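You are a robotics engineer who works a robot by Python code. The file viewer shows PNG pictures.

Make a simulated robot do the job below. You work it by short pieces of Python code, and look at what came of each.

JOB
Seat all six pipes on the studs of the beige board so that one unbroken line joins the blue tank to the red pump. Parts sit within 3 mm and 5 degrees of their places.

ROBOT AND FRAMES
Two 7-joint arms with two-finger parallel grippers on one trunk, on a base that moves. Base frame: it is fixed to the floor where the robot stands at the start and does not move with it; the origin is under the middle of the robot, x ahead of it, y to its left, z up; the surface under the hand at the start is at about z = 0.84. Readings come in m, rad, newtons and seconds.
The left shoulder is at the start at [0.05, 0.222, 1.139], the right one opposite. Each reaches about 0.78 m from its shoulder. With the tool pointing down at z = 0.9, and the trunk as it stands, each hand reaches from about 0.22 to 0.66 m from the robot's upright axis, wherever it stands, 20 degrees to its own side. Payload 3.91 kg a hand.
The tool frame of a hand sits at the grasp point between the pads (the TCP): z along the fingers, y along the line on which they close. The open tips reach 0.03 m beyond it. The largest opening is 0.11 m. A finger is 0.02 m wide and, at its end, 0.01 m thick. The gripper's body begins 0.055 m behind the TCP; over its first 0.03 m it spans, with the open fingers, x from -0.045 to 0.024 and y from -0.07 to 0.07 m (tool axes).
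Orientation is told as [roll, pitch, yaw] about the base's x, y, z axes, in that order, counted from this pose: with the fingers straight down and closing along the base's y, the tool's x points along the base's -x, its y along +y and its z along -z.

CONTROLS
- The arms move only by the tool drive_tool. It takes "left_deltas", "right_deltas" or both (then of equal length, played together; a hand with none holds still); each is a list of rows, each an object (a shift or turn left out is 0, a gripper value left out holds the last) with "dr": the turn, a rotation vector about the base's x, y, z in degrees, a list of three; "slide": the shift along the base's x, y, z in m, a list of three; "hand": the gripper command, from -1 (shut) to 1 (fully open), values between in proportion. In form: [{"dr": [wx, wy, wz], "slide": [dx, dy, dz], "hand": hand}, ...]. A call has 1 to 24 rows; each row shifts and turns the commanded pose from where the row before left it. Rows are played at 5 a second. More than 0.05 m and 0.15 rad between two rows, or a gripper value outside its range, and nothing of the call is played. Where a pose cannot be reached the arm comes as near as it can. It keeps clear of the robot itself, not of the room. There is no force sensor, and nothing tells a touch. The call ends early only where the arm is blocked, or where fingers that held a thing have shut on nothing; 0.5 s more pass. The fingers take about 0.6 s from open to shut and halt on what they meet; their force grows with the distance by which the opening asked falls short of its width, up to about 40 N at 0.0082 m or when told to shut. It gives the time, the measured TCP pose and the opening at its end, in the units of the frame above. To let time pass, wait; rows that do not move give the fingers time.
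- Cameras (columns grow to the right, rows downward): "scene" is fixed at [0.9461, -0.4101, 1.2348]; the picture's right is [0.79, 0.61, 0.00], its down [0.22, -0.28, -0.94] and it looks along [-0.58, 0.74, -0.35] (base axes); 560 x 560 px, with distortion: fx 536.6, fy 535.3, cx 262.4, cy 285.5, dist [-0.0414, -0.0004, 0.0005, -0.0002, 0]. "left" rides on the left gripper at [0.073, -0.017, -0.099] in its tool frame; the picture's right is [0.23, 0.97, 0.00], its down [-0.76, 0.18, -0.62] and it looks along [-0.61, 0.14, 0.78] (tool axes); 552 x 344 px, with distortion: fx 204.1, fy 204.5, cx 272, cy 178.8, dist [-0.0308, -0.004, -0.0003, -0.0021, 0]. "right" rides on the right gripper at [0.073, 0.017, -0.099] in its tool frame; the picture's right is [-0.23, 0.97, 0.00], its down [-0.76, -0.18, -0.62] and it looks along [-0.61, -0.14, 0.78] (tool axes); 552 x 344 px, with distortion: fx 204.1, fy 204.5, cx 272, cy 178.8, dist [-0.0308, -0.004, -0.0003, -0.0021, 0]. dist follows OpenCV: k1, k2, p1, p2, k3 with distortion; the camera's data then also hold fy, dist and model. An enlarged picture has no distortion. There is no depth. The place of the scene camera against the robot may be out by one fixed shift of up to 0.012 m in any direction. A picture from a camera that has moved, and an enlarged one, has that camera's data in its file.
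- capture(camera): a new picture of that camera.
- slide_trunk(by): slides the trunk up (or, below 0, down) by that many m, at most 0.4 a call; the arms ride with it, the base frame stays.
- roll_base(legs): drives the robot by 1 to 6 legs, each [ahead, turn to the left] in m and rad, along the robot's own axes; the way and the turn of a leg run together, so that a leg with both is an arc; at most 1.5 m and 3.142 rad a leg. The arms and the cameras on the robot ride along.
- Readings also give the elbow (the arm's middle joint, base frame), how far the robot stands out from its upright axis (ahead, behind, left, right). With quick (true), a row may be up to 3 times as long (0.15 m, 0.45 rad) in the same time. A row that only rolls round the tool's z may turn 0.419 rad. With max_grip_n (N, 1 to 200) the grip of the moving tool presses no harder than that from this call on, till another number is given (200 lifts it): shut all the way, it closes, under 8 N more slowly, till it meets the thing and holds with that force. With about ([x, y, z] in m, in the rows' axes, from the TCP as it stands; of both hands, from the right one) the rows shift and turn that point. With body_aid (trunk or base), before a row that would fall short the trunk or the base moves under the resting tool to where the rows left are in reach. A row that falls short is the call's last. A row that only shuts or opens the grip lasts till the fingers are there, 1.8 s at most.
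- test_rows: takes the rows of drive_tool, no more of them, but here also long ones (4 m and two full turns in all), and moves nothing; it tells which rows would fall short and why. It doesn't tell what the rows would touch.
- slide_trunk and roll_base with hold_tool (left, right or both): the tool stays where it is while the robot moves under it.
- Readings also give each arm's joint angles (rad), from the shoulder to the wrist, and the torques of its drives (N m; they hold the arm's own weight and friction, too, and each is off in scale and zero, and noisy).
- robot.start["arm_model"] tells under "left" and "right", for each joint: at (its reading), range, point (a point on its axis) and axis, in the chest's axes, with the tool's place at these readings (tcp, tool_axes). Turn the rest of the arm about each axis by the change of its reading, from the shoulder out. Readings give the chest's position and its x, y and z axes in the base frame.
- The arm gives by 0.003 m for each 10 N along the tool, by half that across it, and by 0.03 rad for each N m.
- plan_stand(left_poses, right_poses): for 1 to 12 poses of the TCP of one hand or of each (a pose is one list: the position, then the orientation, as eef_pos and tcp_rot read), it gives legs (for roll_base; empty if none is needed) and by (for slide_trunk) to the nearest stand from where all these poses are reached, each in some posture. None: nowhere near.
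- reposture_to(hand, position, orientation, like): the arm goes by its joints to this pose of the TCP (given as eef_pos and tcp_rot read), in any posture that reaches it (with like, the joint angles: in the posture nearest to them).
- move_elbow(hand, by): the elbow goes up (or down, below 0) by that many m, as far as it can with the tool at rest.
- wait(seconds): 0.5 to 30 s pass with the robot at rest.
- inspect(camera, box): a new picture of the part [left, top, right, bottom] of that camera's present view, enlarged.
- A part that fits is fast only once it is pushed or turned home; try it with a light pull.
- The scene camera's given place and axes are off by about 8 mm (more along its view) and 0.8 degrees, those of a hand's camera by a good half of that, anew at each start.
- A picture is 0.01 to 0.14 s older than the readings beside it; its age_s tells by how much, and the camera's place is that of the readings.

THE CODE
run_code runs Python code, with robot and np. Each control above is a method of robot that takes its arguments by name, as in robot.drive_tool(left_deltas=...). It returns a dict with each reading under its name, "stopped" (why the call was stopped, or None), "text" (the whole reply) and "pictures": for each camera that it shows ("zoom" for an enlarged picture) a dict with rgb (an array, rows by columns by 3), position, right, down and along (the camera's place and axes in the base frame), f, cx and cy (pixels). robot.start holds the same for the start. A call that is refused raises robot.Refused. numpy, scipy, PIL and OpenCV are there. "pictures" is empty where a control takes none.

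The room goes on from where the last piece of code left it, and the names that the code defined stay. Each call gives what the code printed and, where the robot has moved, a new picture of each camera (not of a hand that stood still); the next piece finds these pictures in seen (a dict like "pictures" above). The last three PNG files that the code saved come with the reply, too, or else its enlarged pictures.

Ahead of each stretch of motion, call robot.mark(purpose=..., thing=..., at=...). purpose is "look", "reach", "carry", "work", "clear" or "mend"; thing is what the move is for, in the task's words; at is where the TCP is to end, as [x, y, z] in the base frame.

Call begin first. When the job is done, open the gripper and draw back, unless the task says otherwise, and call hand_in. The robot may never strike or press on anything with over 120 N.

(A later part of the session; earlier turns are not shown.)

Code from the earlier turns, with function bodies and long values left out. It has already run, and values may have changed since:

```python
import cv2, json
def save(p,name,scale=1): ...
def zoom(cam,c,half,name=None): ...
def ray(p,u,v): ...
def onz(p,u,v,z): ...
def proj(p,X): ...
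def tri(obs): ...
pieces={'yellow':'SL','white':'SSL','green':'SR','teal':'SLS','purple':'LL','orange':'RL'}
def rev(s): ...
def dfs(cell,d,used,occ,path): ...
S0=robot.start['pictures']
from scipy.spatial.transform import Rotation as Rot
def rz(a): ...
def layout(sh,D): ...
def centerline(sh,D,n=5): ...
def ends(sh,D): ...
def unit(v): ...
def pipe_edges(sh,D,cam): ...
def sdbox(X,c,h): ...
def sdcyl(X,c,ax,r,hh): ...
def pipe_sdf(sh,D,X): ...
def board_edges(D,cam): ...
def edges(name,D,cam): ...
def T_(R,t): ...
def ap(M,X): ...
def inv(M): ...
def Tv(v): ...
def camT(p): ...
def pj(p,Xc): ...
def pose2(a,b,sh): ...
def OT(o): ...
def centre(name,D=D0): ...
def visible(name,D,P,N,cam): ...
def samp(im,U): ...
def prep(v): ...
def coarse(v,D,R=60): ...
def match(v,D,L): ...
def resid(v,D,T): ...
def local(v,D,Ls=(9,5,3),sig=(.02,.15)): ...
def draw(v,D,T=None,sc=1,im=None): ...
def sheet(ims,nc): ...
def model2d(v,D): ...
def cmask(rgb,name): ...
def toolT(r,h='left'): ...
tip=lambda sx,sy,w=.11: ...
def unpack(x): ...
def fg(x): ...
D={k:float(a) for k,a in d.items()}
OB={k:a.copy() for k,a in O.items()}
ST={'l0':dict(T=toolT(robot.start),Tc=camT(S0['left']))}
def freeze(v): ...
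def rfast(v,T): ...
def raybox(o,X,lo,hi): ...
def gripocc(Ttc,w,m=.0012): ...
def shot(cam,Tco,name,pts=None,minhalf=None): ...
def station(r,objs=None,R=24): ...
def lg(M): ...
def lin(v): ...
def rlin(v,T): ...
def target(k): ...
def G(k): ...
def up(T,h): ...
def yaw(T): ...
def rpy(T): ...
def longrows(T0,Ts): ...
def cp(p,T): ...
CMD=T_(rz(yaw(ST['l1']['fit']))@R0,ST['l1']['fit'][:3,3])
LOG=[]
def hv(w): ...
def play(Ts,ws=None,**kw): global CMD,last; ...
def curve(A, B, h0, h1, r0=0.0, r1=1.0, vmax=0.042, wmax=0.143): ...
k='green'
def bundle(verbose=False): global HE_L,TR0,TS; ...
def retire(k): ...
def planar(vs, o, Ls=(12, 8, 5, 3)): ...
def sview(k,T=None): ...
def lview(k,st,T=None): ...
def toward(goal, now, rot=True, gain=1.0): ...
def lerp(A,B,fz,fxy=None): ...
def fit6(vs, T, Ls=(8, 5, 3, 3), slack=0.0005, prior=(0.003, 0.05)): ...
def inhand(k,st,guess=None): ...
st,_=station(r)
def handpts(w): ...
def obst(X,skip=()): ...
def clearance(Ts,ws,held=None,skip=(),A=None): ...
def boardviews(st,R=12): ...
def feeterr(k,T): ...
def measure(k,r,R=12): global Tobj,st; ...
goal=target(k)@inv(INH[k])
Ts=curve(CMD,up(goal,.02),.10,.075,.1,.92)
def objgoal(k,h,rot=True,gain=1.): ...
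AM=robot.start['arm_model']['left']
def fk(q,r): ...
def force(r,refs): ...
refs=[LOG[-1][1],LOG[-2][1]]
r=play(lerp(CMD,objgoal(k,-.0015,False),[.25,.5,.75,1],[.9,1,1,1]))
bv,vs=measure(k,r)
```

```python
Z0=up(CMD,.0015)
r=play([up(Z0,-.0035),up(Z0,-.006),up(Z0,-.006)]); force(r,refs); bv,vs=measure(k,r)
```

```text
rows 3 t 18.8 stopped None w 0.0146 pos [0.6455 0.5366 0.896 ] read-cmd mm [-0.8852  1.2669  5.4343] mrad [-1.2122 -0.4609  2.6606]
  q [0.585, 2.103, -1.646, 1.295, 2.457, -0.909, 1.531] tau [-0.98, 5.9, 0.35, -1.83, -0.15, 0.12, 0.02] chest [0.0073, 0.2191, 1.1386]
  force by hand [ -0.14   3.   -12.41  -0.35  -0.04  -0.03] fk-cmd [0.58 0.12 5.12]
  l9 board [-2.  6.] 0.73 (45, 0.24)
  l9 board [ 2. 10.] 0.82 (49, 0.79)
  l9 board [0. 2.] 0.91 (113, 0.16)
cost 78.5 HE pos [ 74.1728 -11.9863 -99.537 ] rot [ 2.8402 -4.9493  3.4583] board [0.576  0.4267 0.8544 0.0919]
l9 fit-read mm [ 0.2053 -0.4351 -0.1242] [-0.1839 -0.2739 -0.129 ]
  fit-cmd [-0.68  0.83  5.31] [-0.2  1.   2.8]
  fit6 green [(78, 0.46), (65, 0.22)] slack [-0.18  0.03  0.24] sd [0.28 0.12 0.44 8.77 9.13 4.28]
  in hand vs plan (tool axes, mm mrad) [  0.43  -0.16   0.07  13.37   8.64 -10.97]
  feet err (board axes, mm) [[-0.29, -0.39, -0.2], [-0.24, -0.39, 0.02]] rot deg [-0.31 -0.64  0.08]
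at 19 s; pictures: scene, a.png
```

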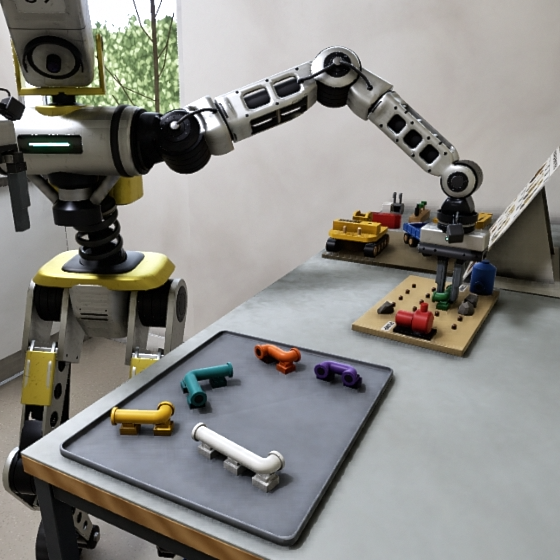

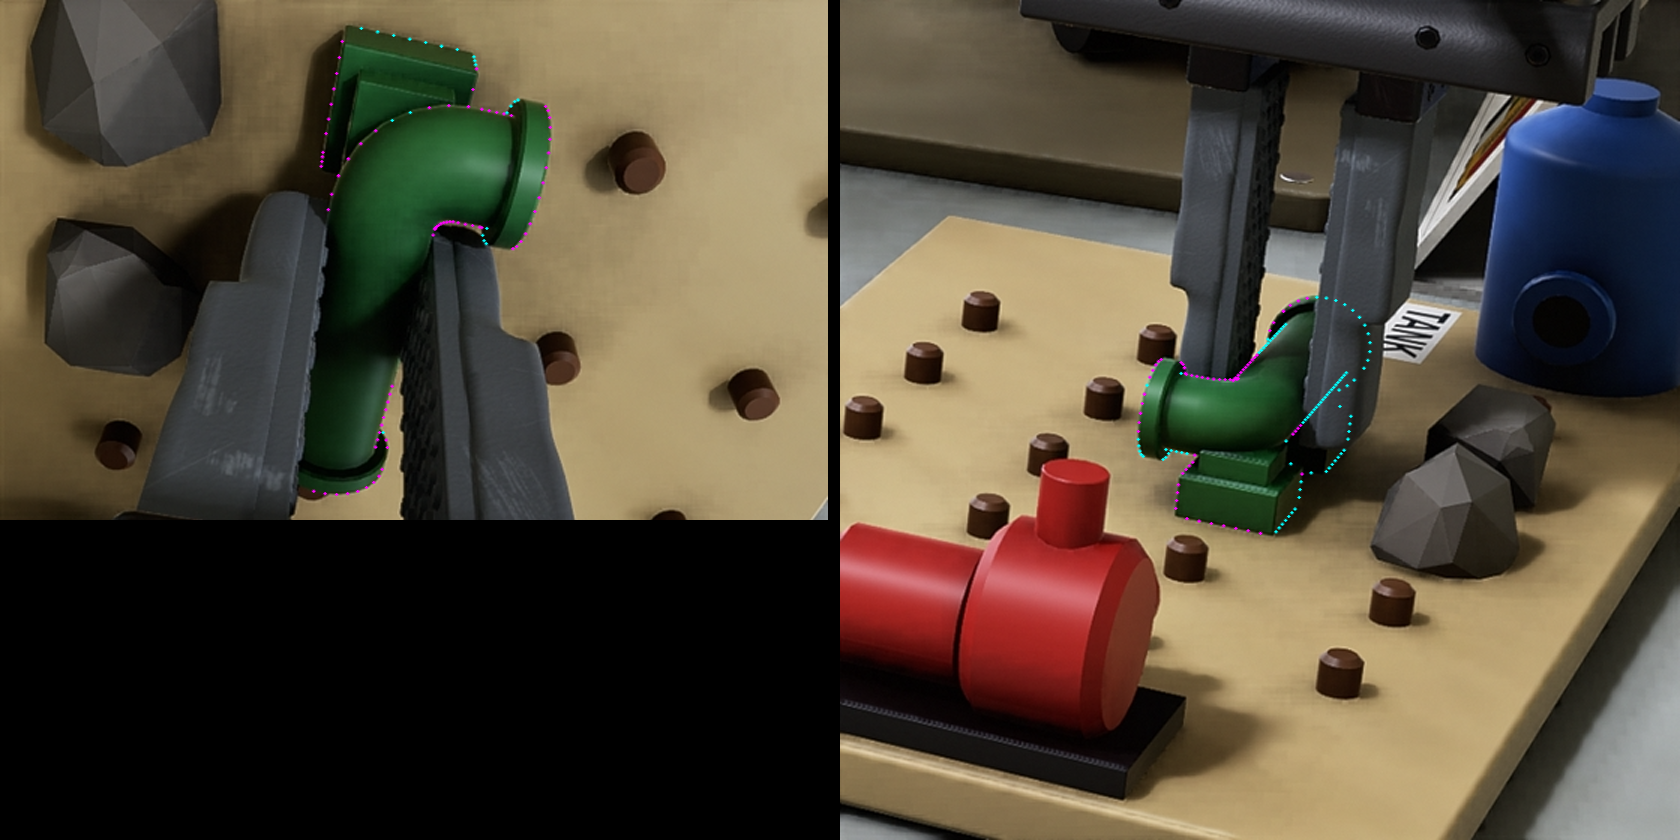

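```python
def shift(v0):
    # how far the part moved up in the scene picture since view v0, in mm
    p=v0['p']; f=S0['scene']; k=v0['obj']; q=shot('scene',v0['Tshot'],k)
    m=cv2.dilate(cmask(p['rgb'],k),np.ones((5,5)))>0
    idx,u,n,K=model2d(v0,D); hull=np.zeros(m.shape,np.uint8); cv2.fillConvexPoly(hull,cv2.convexHull(u.astype(np.int32)),1); m&=cv2.dilate(hull,np.ones((9,9)))>0
    ys,xs=np.nonzero(m); s=max(1,len(xs)//8000); U=np.c_[xs,ys][::s].astype(float)
    A=cv2.GaussianBlur(p['rgb'].astype(np.float32),(0,0),1); B=cv2.GaussianBlur(q['rgb'].astype(np.float32),(0,0),1); a=samp(A,U[None]); a=a-a.mean()
    def c(d): b=samp(B,(U+d)[None]); b=b-b.mean(); return -(a*b).sum()/np.sqrt((a*a).sum()*(b*b).sum())
    best=min(((dx,dy) for dx in range(-6,7) for dy in range(-20,21)),key=lambda d:c(np.array(d)))
    best=min(((best[0]+dx,best[1]+dy) for dx in np.arange(-1,1.01,.2) for dy in np.arange(-1,1.01,.2)),key=lambda d:c(np.array(d)))
    mm=v0['T'][2,3]/p['f']*1000; print('  moved right/up mm',round(best[0]*mm,2),round(-best[1]*mm,2),'ncc',round(-float(c(np.array(best))),3)); return -best[1]*mm
def refview(k): v=sview(k,target(k)); v['Tshot']=v['T'].copy(); return v
v0=refview(k)
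r=play([up(Z0,-.002),up(Z0,.0008),up(Z0,.002)]); force(r,refs); shift(v0); bv,vs=measure(k,r)
```

```text
rows 3 t 19.6 stopped None w 0.0146 pos [0.6455 0.537  0.8985] read-cmd mm [-0.8852  1.6669 -0.0657] mrad [-1.0519 -2.4538  1.6534]
  q [0.583, 2.112, -1.639, 1.304, 2.454, -0.913, 1.532] tau [-1.49, 9.84, 2.93, -3.13, -0.02, -0.2, 0.09] chest [0.0085, 0.2195, 1.1377]
  force by hand [-1.17  0.25  0.14 -0.08  0.06  0.01] fk-cmd [ 0.48 -0.63 -1.81]
  moved right/up mm 0.26 1.72 ncc 0.99
  l10 board [-2. 10.] 0.73 (46, 0.25)
  l10 board [-2. 12.] 0.86 (51, 0.69)
  l10 board [0. 4.] 0.89 (113, 0.19)
cost 84.6 HE pos [ 74.2503 -11.9879 -99.519 ] rot [ 2.7198 -4.8941  3.4915] board [0.576  0.4268 0.8545 0.0919]
l10 fit-read mm [ 0.1262 -0.6772 -0.494 ] [-0.2231 -0.049   0.079 ]
  fit-cmd [-0.76  0.99 -0.56] [-2.1  1.2  1.6]
  fit6 green [(79, 0.49), (71, 0.18)] slack [-0.15  0.05  0.26] sd [0.27 0.12 0.43 8.7  7.94 4.29]
  in hand vs plan (tool axes, mm mrad) [ 0.35 -0.12  0.33  8.8   5.09 -8.8 ]
  feet err (board axes, mm) [[-0.31, -0.16, 1.68], [-0.39, -0.16, 1.76]] rot deg [-0.12 -0.49 -0.11]
at 20 s; pictures: scene, a.png
```

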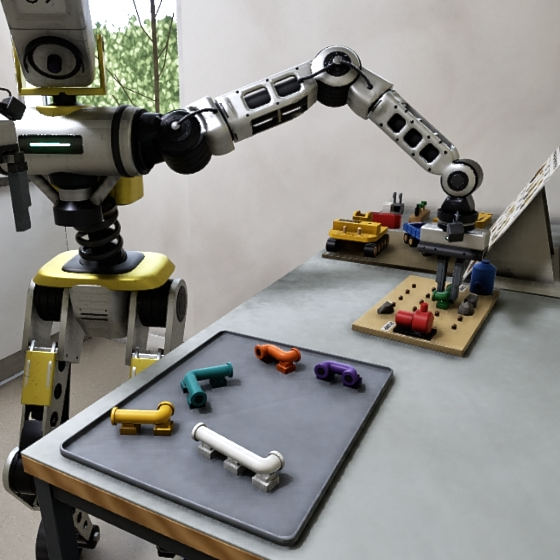

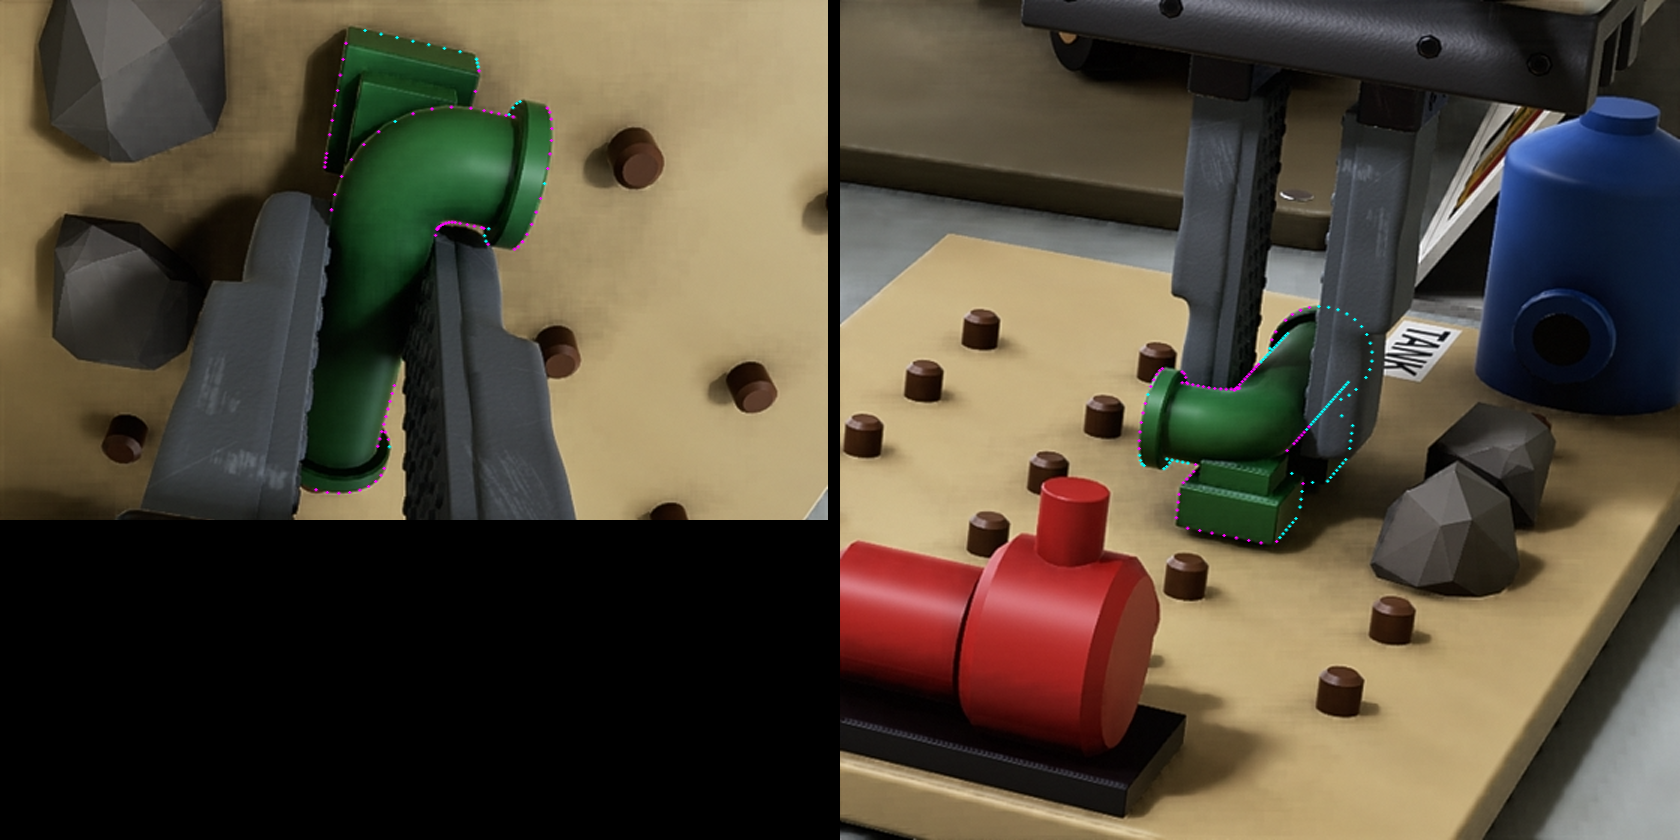

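```python
robot.mark(purpose='mend',thing='green pipe',at=Z0[:3,3].tolist())
Z0[:3,3]+=rz(OB['board'][3])@np.array([.0003,.0002,0])
r=play([up(Z0,h) for h in(.007,.012,.012,.007,.003,-.001,-.005,-.009,-.012,-.012)]); force(r,refs); shift(v0); bv,vs=measure(k,r)
```

```text
rows 10 t 21.7 stopped None w 0.0147 pos [0.6461 0.5356 0.8961] read-cmd mm [-0.5656  0.0402 11.5343] mrad [-0.4899 -9.4312  1.628 ]
  q [0.593, 2.101, -1.653, 1.292, 2.454, -0.906, 1.529] tau [-1.49, 2.36, -1.71, 0.28, -0.18, 0.18, 0.05] chest [0.0049, 0.2184, 1.1385]
  force by hand [ -0.63   3.91 -23.55  -0.4   -0.17   0.  ] fk-cmd [-1.55  0.65 10.83]
  moved right/up mm 0.38 0.13 ncc 0.995
  l11 board [  2. -12.] 0.74 (45, 0.23)
  l11 board [  0. -12.] 0.68 (50, 0.75)
  l11 board [ 0. -4.] 0.9 (114, 0.17)
cost 92.2 HE pos [ 74.1814 -12.024  -99.4708] rot [ 2.5608 -4.7718  3.5551] board [0.5761 0.4267 0.8544 0.0918]
l11 fit-read mm [-0.4113  1.0486 -0.0519] [-0.5087 -0.6268 -0.8367]
  fit-cmd [-0.98  1.09 11.48] [-8.9  0.6  2.5]
  fit6 green [(80, 0.49), (67, 0.24)] slack [-0.15  0.04  0.25] sd [0.27 0.11 0.43 8.63 7.97 4.1 ]
  in hand vs plan (tool axes, mm mrad) [ 0.29 -0.14  0.25 -2.71  5.04 -9.93]
  feet err (board axes, mm) [[-0.26, 0.35, -0.17], [-0.25, 0.35, -0.11]] rot deg [-0.08 -0.22  0.01]
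at 22 s; pictures: scene, a.png
```

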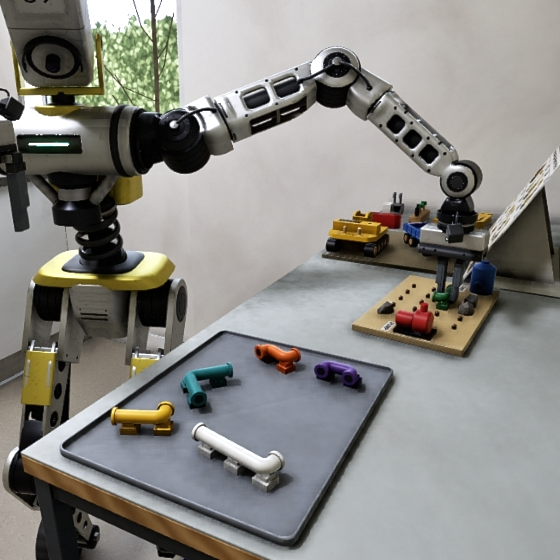

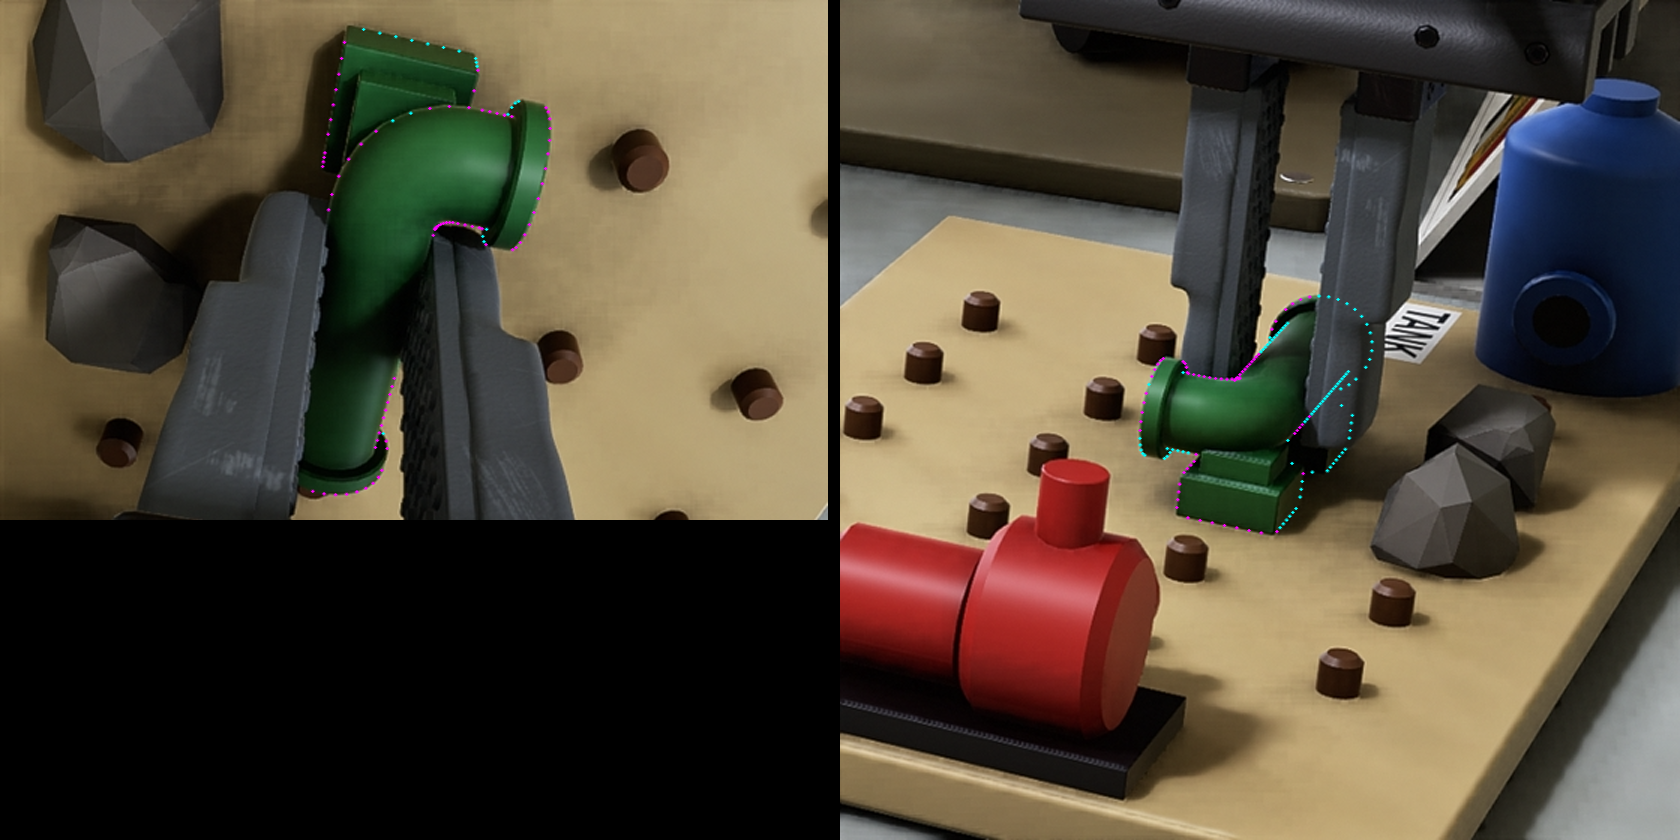

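```python
robot.mark(purpose='work',thing='green pipe',at=Z0[:3,3].tolist())
v0=refview(k)
r=play([up(Z0,h) for h in(-.007,-.003,-.0005,.001)]); force(r,refs); shift(v0); bv,vs=measure(k,r)
```

```text
rows 4 t 22.8 stopped None w 0.0146 pos [0.6469 0.5364 0.8967] read-cmd mm [ 0.2344  0.8402 -0.8657] mrad [-0.8891 -4.4478  2.6461]
  q [0.588, 2.112, -1.642, 1.306, 2.449, -0.909, 1.538] tau [-1.66, 9.79, 2.81, -2.53, -0.01, -0.54, -0.03] chest [0.0081, 0.2207, 1.138]
  force by hand [-2.99 -0.47  0.74 -0.08  0.04 -0.1 ] fk-cmd [-0.19  0.51 -1.5 ]
  moved right/up mm -0.13 0.32 ncc 0.994
  l12 board [-10.   0.] 0.77 (48, 0.3)
  l12 board [-12.   2.] 0.8 (50, 0.63)
  l12 board [-4.  0.] 0.91 (113, 0.19)
cost 99.0 HE pos [ 74.2022 -11.9957 -99.4471] rot [ 2.3987 -4.8618  3.7402] board [0.5762 0.4267 0.8545 0.0916]
l12 fit-read mm [-0.9337 -0.2336 -0.0787] [-0.4674 -0.3224  0.1338]
  fit-cmd [-0.7   0.61 -0.94] [-3.9  0.9  2.5]
  fit6 green [(77, 0.54), (68, 0.24)] slack [-0.16  0.03  0.24] sd [0.3  0.11 0.44 8.55 8.23 4.26]
  in hand vs plan (tool axes, mm mrad) [ 0.37 -0.14  0.21 -5.93  2.56 -9.03]
  feet err (board axes, mm) [[-0.41, -0.2, 0.47], [-0.42, -0.2, 0.44]] rot deg [ 0.04  0.25 -0.03]
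at 23 s; pictures: scene, a.png
```

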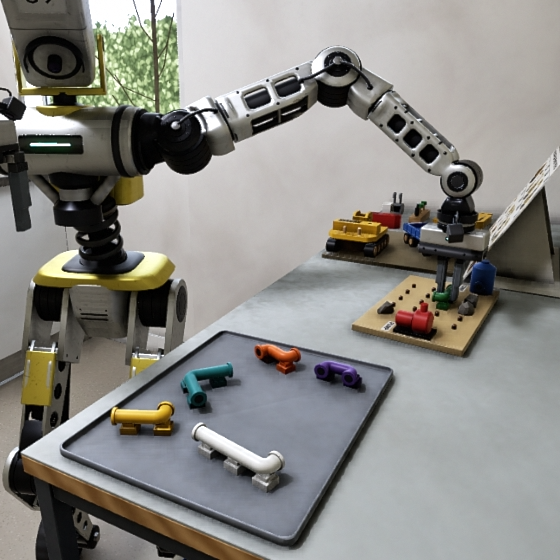

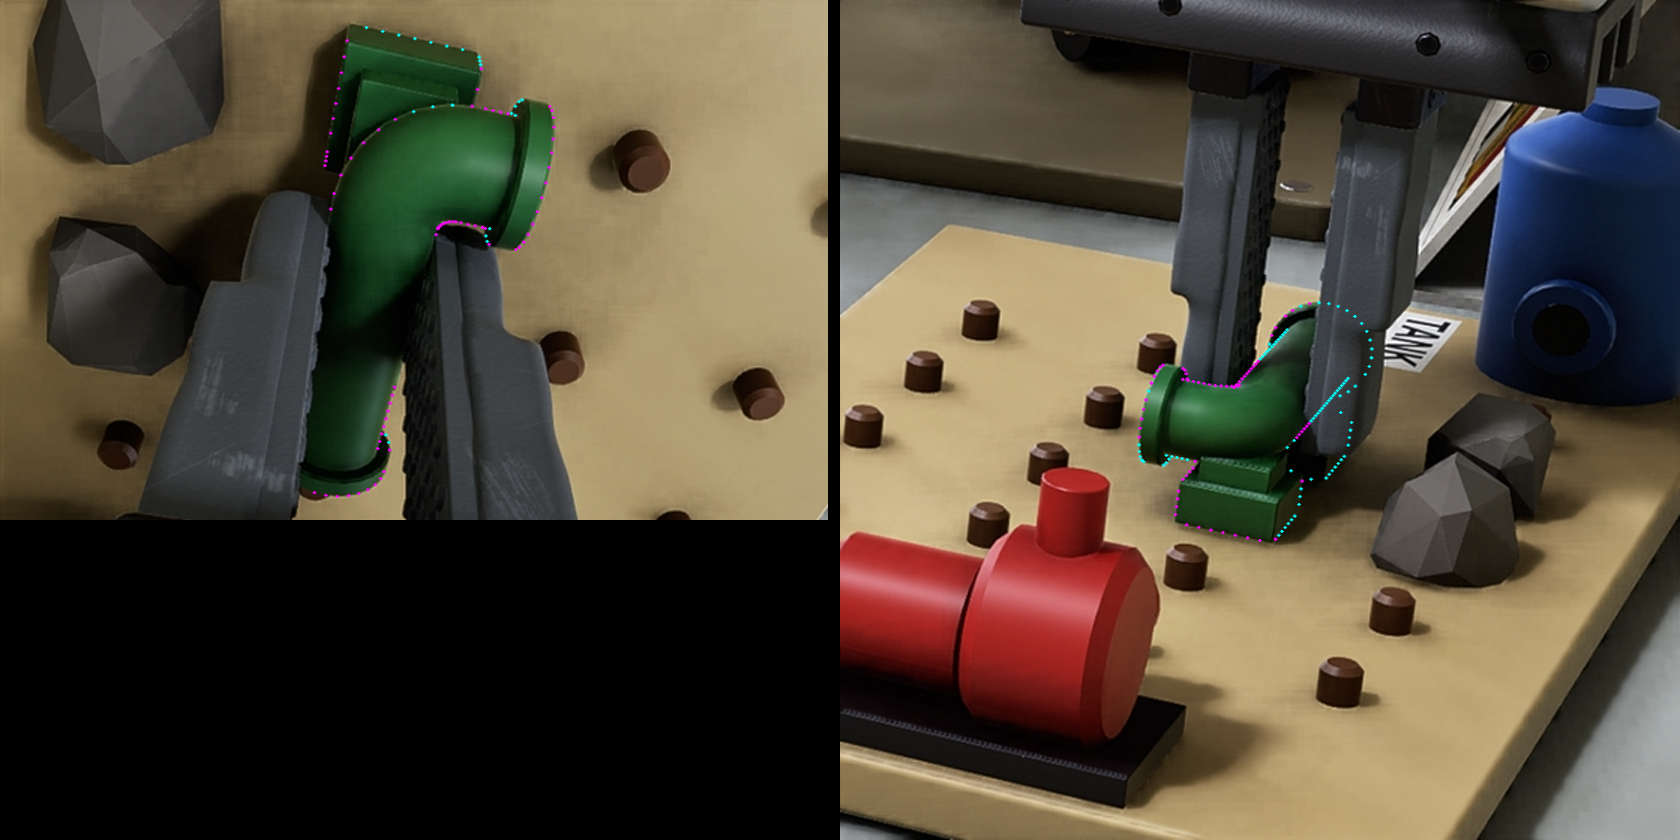

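```python
Z0[:3,3]+=rz(OB['board'][3])@np.array([.0005,0,0])
r=play([up(Z0,h) for h in(.0018,.0025)]); force(r,refs); shift(v0); bv,vs=measure(k,r)
```

```text
rows 2 t 23.5 stopped None w 0.0146 pos [0.6453 0.5361 0.8988] read-cmd mm [-1.8635  0.4945 -0.2657] mrad [-0.0587 -2.3734 -1.3478]
  q [0.588, 2.112, -1.639, 1.302, 2.449, -0.918, 1.534] tau [-1.93, 10.06, 2.99, -3.31, -0.03, -0.11, 0.07] chest [0.0078, 0.2206, 1.1382]
  force by hand [-0.83  0.52  0.34 -0.1   0.04 -0.  ] fk-cmd [-0.96  0.37 -1.46]
  moved right/up mm 0.26 2.11 ncc 0.988
  l13 board [6. 4.] 0.76 (46, 0.29)
  l13 board [8. 4.] 0.85 (50, 0.63)
  l13 board [2. 2.] 0.91 (112, 0.18)
cost 105.0 HE pos [ 74.2225 -12.046  -99.4379] rot [ 2.3127 -4.6311  3.6364] board [0.5761 0.4267 0.8545 0.0916]
l13 fit-read mm [ 0.7117 -0.0485 -0.2641] [-0.182  -0.3054 -1.2187]
  fit-cmd [-1.15  0.45 -0.53] [-2.2 -0.1 -0.1]
  fit6 green [(78, 0.51), (66, 0.23)] slack [-0.12  0.04  0.22] sd [0.27 0.11 0.42 8.66 8.93 4.42]
  in hand vs plan (tool axes, mm mrad) [ 0.33 -0.13  0.22 -2.82  6.   -9.78]
  feet err (board axes, mm) [[-0.28, -0.31, 2.31], [-0.38, -0.31, 2.38]] rot deg [-0.1   0.17 -0.14]
at 24 s; pictures: scene, a.png
```

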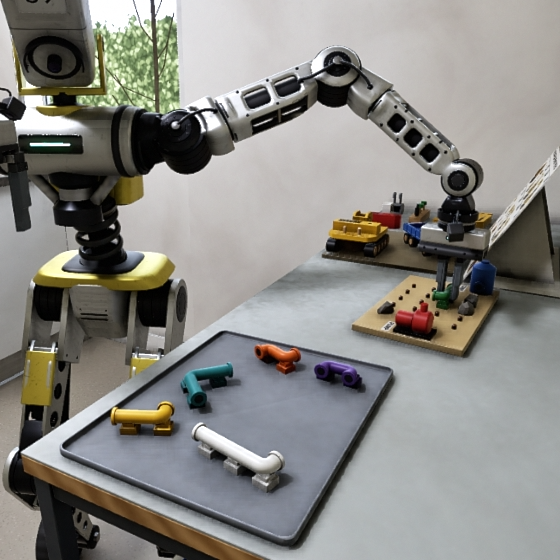

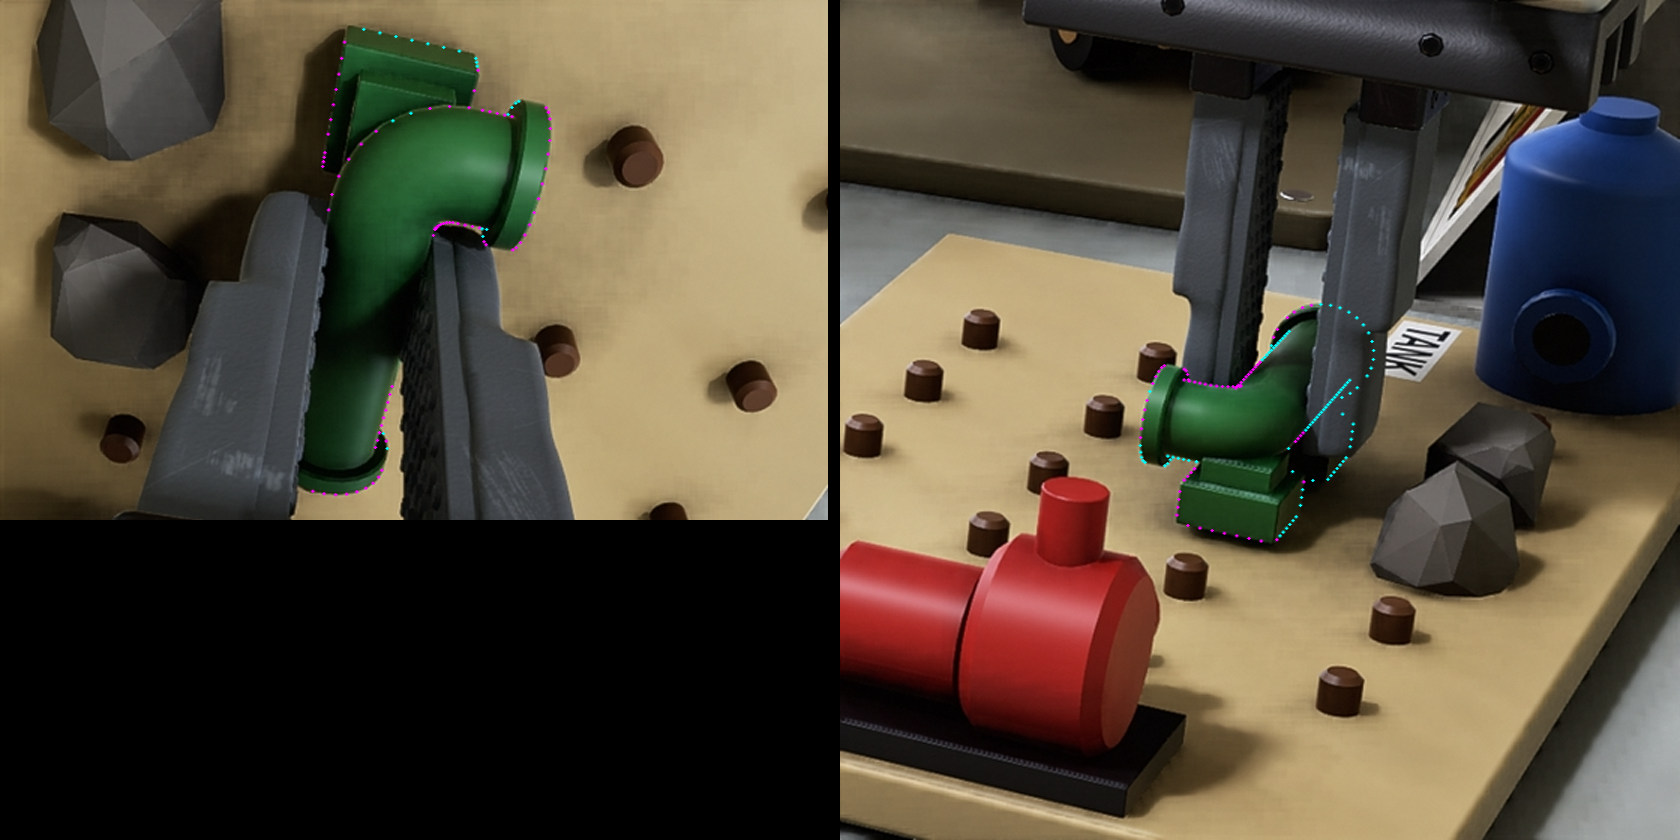

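```python
robot.mark(purpose='mend',thing='green pipe',at=Z0[:3,3].tolist())
r=play([up(Z0,h) for h in(.007,.012)]); force(r,refs); refs=[r]+refs[:1]; bv,vs=measure(k,r)
```

```text
rows 2 t 24.4 stopped None w 0.0146 pos [0.6466 0.5362 0.9078] read-cmd mm [-0.5635  0.5945 -0.7657] mrad [-0.2163 -0.3797 -1.3396]
  q [0.583, 2.131, -1.62, 1.302, 2.447, -0.941, 1.534] tau [-0.91, 9.38, 3.21, -3.58, -0.01, -0.11, -0.02] chest [0.0077, 0.2206, 1.1382]
  force by hand [-0.09  0.31  0.36 -0.15  0.14 -0.09] fk-cmd [-0.22  1.43 -0.37]
  l14 board [ 0. -4.] 0.79 (48, 0.25)
  l14 board [ 2. -4.] 0.81 (50, 0.6)
  l14 board [ 0. -2.] 0.91 (121, 0.2)
cost 110.6 HE pos [ 74.2084 -12.0738 -99.4483] rot [ 2.2397 -4.5092  3.6397] board [0.5761 0.4267 0.8545 0.0916]
l14 fit-read mm [-0.0971  0.3905  0.4596] [-0.4807 -0.4281 -0.9674]
  fit-cmd [-0.66  0.99 -0.31] [ 0.1 -0.2 -0.4]
  fit6 green [(80, 0.34), (72, 0.29)] slack [-0.06  0.09  0.29] sd [0.29 0.11 0.43 8.39 8.39 4.06]
  in hand vs plan (tool axes, mm mrad) [ 0.59 -0.2  -0.02 -6.94  4.24 -9.7 ]
  feet err (board axes, mm) [[0.13, -0.01, 12.33], [0.02, -0.01, 12.32]] rot deg [ 0.01  0.54 -0.15]
at 24 s; pictures: scene, left, a.png
```

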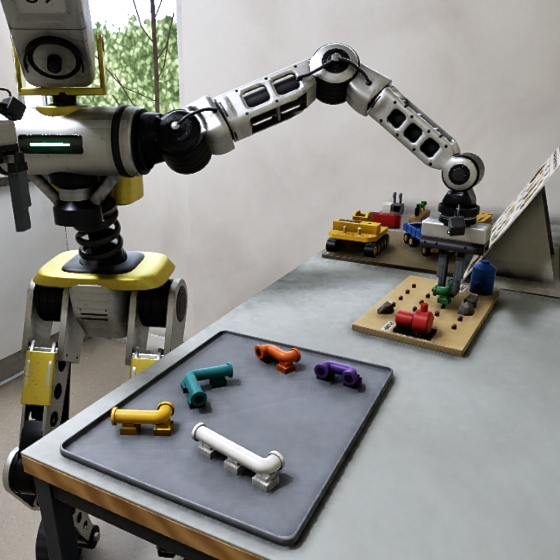

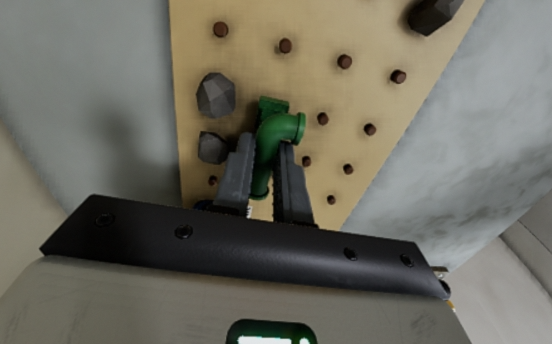

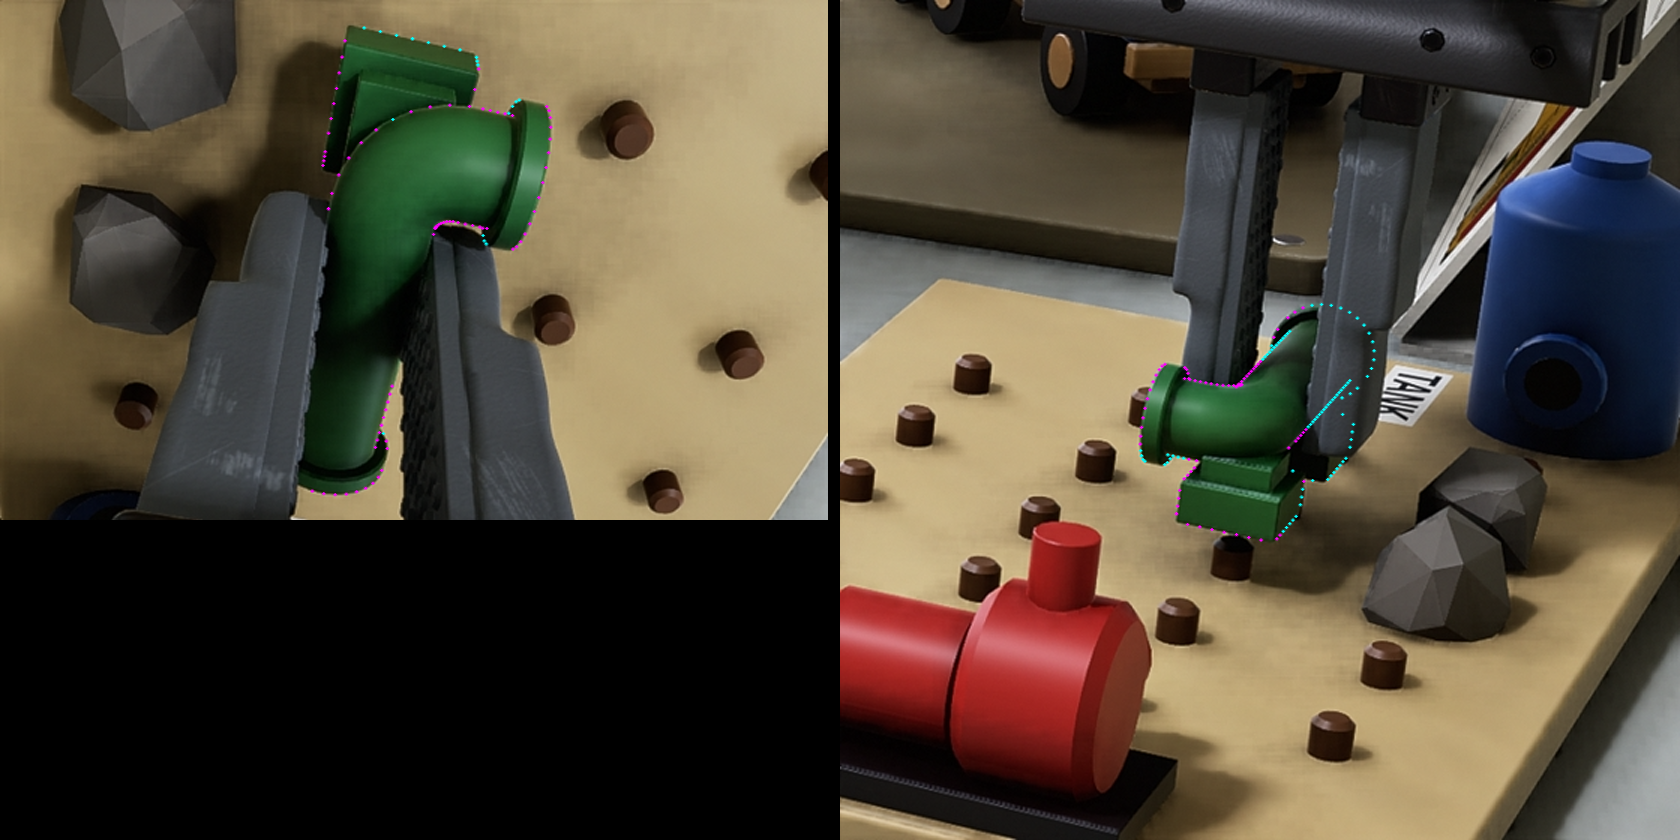

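```python
Z0=objgoal(k,0,True,.5); Z0[:3,3]+=rz(OB['board'][3])@np.array([.0002,.0001,0])
robot.mark(purpose='work',thing='green pipe',at=Z0[:3,3].tolist())
r=play(lerp(CMD,Z0,[.35,.7,1],[1,1,1])+[up(Z0,-.003),up(Z0,-.005)]); force(r,refs); bv,vs=measure(k,r); v0=refview(k)
r=play([up(Z0,h) for h in(-.002,0,.0008)]); force(r,refs); shift(v0); bv,vs=measure(k,r)
```

```text
rows 5 t 25.5 stopped None w 0.0147 pos [0.6461 0.5366 0.896 ] read-cmd mm [-0.9777  0.887   4.7563] mrad [ 1.1269 -3.5833  1.2819]
  q [0.597, 2.103, -1.651, 1.295, 2.447, -0.909, 1.532] tau [-1.01, 7.14, 1.08, -1.85, -0.17, 0.31, 0.18] chest [0.0071, 0.2187, 1.1386]
  force by hand [  0.53   1.96 -10.95  -0.05  -0.16   0.14] fk-cmd [-0.34 -0.1   3.83]
  l15 board [ 0. -2.] 0.74 (47, 0.22)
  l15 board [2. 2.] 0.83 (50, 0.71)
  l15 board [2. 0.] 0.89 (115, 0.17)
cost 116.2 HE pos [ 74.1946 -12.0912 -99.4517] rot [ 2.2859 -4.4256  3.7198] board [0.5761 0.4267 0.8545 0.0917]
l15 fit-read mm [0.2488 0.1111 0.0855] [-0.3659  0.3587  1.0286]
  fit-cmd [-0.73  1.    4.84] [-3.3 -0.5  0.3]
  fit6 green [(75, 0.52), (67, 0.21)] slack [-0.12  0.04  0.21] sd [0.31 0.12 0.45 8.94 8.26 4.58]
  in hand vs plan (tool axes, mm mrad) [ 0.42 -0.18  0.13 -4.91  3.57 -8.95]
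  feet err (board axes, mm) [[0.36, 0.31, 0.01], [0.29, 0.31, -0.03]] rot deg [ 0.06 -0.04 -0.09]
rows 3 t 26.4 stopped None w 0.0146 pos [0.6463 0.537  0.8975] read-cmd mm [-0.7777  1.287   0.4563] mrad [-1.3519  2.2358 -1.6929]
  q [0.593, 2.108, -1.644, 1.299, 2.445, -0.915, 1.534] tau [-1.61, 10.05, 3.05, -3.22, 0.01, 0.0, 0.04] chest [0.0082, 0.22, 1.1383]
  force by hand [-0.33  0.19 -0.45 -0.05 -0.06  0.01] fk-cmd [-0.12  0.41 -1.01]
  moved right/up mm 0.19 0.89 ncc 0.992
  l16 board [4. 6.] 0.74 (47, 0.25)
  l16 board [2. 6.] 0.82 (50, 0.6)
  l16 board [0. 2.] 0.92 (115, 0.17)
cost 121.7 HE pos [ 74.2212 -12.1071 -99.4221] rot [ 2.1712 -4.3453  3.6814] board [0.5761 0.4267 0.8545 0.0917]
l16 fit-read mm [ 0.2448 -0.2191 -0.614 ] [ 0.0211 -0.405  -0.9928]
  fit-cmd [-0.53  1.07 -0.16] [ 2.3  0.8 -0.7]
  fit6 green [(79, 0.54), (64, 0.28)] slack [-0.16  0.03  0.24] sd [0.31 0.12 0.46 9.36 9.67 4.81]
  in hand vs plan (tool axes, mm mrad) [ 0.62 -0.22 -0.08 -3.89  2.88 -8.96]
  feet err (board axes, mm) [[0.41, 0.12, 0.99], [0.31, 0.12, 0.97]] rot deg [ 0.03  0.22 -0.14]
at 26 s; pictures: scene, left, a.png
```

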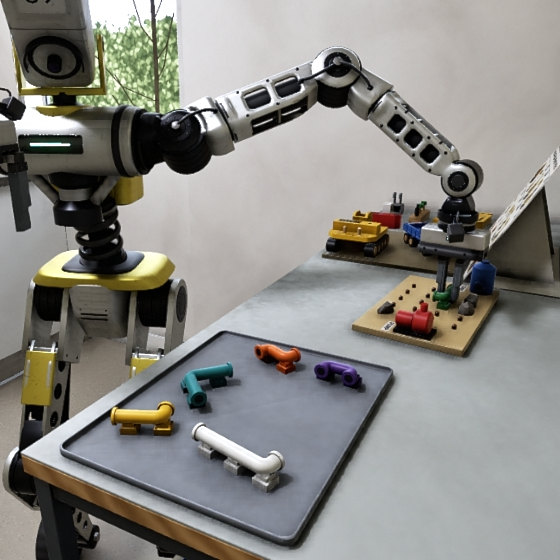

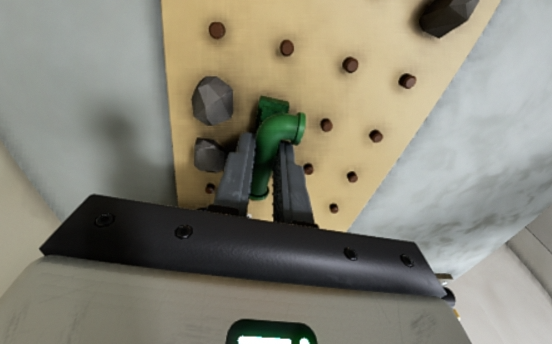

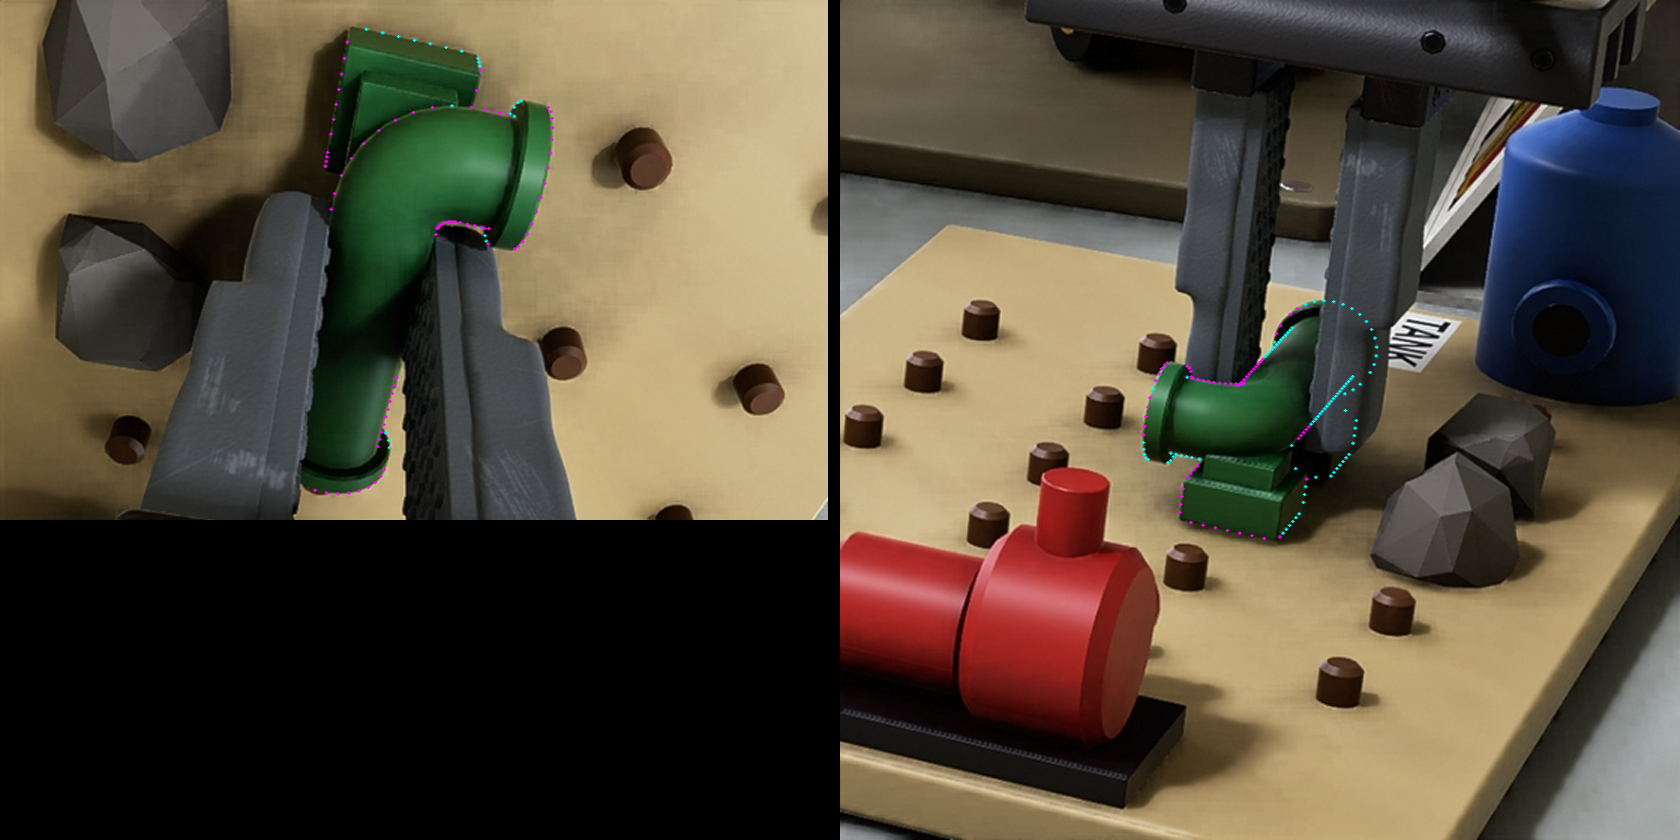

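```python
Z0[:3,3]+=rz(OB['board'][3])@np.array([-.0002,-.0001,0])
r=play([up(Z0,h) for h in(-.004,-.009,-.014,-.019)]); force(r,refs); shift(v0); bv,vs=measure(k,r); v0=refview(k)
if not r['stopped']:
    r=play([up(Z0,h) for h in(-.012,-.006,-.0015,.0012)]); force(r,refs); shift(v0); bv,vs=measure(k,r)
```

```text
rows 4 t 27.5 stopped None w 0.0147 pos [0.6446 0.5355 0.895 ] read-cmd mm [-2.2877 -0.0951 17.7563] mrad [ -1.1172 -12.7989   3.2596]
  q [0.606, 2.098, -1.66, 1.292, 2.447, -0.897, 1.532] tau [-1.45, -0.9, -2.44, 2.29, -0.19, 0.74, 0.19] chest [0.005, 0.2178, 1.1382]
  force by hand [  1.88   3.07 -34.62  -0.12  -0.36   0.15] fk-cmd [-0.03 -0.01 17.26]
  moved right/up mm -0.57 0.0 ncc 0.996
  l17 board [12. -8.] 0.75 (47, 0.24)
  l17 board [12. -6.] 0.81 (48, 0.79)
  l17 board [ 4. -4.] 0.9 (113, 0.19)
cost 129.6 HE pos [ 74.205  -12.1574 -99.4206] rot [ 2.0523 -4.2003  3.6572] board [0.5761 0.4266 0.8545 0.0918]
l17 fit-read mm [0.9716 1.025  0.5875] [-0.3622 -0.6799  0.4058]
  fit-cmd [-1.32  0.93 18.34] [-12.3   1.5   2.9]
  fit6 green [(74, 0.5), (66, 0.22)] slack [-0.13  0.06  0.27] sd [ 0.31  0.12  0.46 10.47  7.95  4.24]
  in hand vs plan (tool axes, mm mrad) [  0.6   -0.25  -0.23 -13.7    5.06  -8.28]
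  feet err (board axes, mm) [[-0.13, -0.06, -0.18], [-0.12, -0.06, -0.08]] rot deg [-0.14 -0.05  0.01]
rows 4 t 28.8 stopped None w 0.0146 pos [0.6466 0.5365 0.8977] read-cmd mm [-0.2877  0.9049  0.2563] mrad [-1.2719  1.239  -1.6965]
  q [0.599, 2.112, -1.646, 1.302, 2.442, -0.915, 1.538] tau [-1.3, 9.82, 3.0, -3.42, -0.01, -0.08, 0.03] chest [0.0072, 0.2209, 1.137]
  force by hand [-0.33  0.34 -0.21 -0.08  0.    0.  ] fk-cmd [-1.29  1.77 -1.9 ]
  moved right/up mm 0.32 1.21 ncc 0.986
  l18 board [0. 0.] 0.74 (47, 0.24)
  l18 board [-4. -2.] 0.73 (47, 0.69)
  l18 board [-2.  0.] 0.91 (114, 0.18)
cost 136.2 HE pos [ 74.2131 -12.1601 -99.382 ] rot [ 1.949  -4.1713  3.6727] board [0.5761 0.4266 0.8545 0.0917]
l18 fit-read mm [-0.4906  0.0763 -0.7287] [-0.0538 -0.463  -1.21  ]
  fit-cmd [-0.78  0.98 -0.47] [ 1.4  0.7 -0.5]
  fit6 green [(77, 0.57), (61, 0.2)] slack [-0.17  0.1   0.39] sd [ 0.29  0.12  0.44 10.52  9.13  4.15]
  in hand vs plan (tool axes, mm mrad) [  0.44  -0.21  -0.04 -12.66   2.64  -6.83]
  feet err (board axes, mm) [[-0.12, 0.2, 1.04], [-0.3, 0.2, 1.01]] rot deg [ 0.05  0.67 -0.26]
at 29 s; pictures: scene, a.png
```

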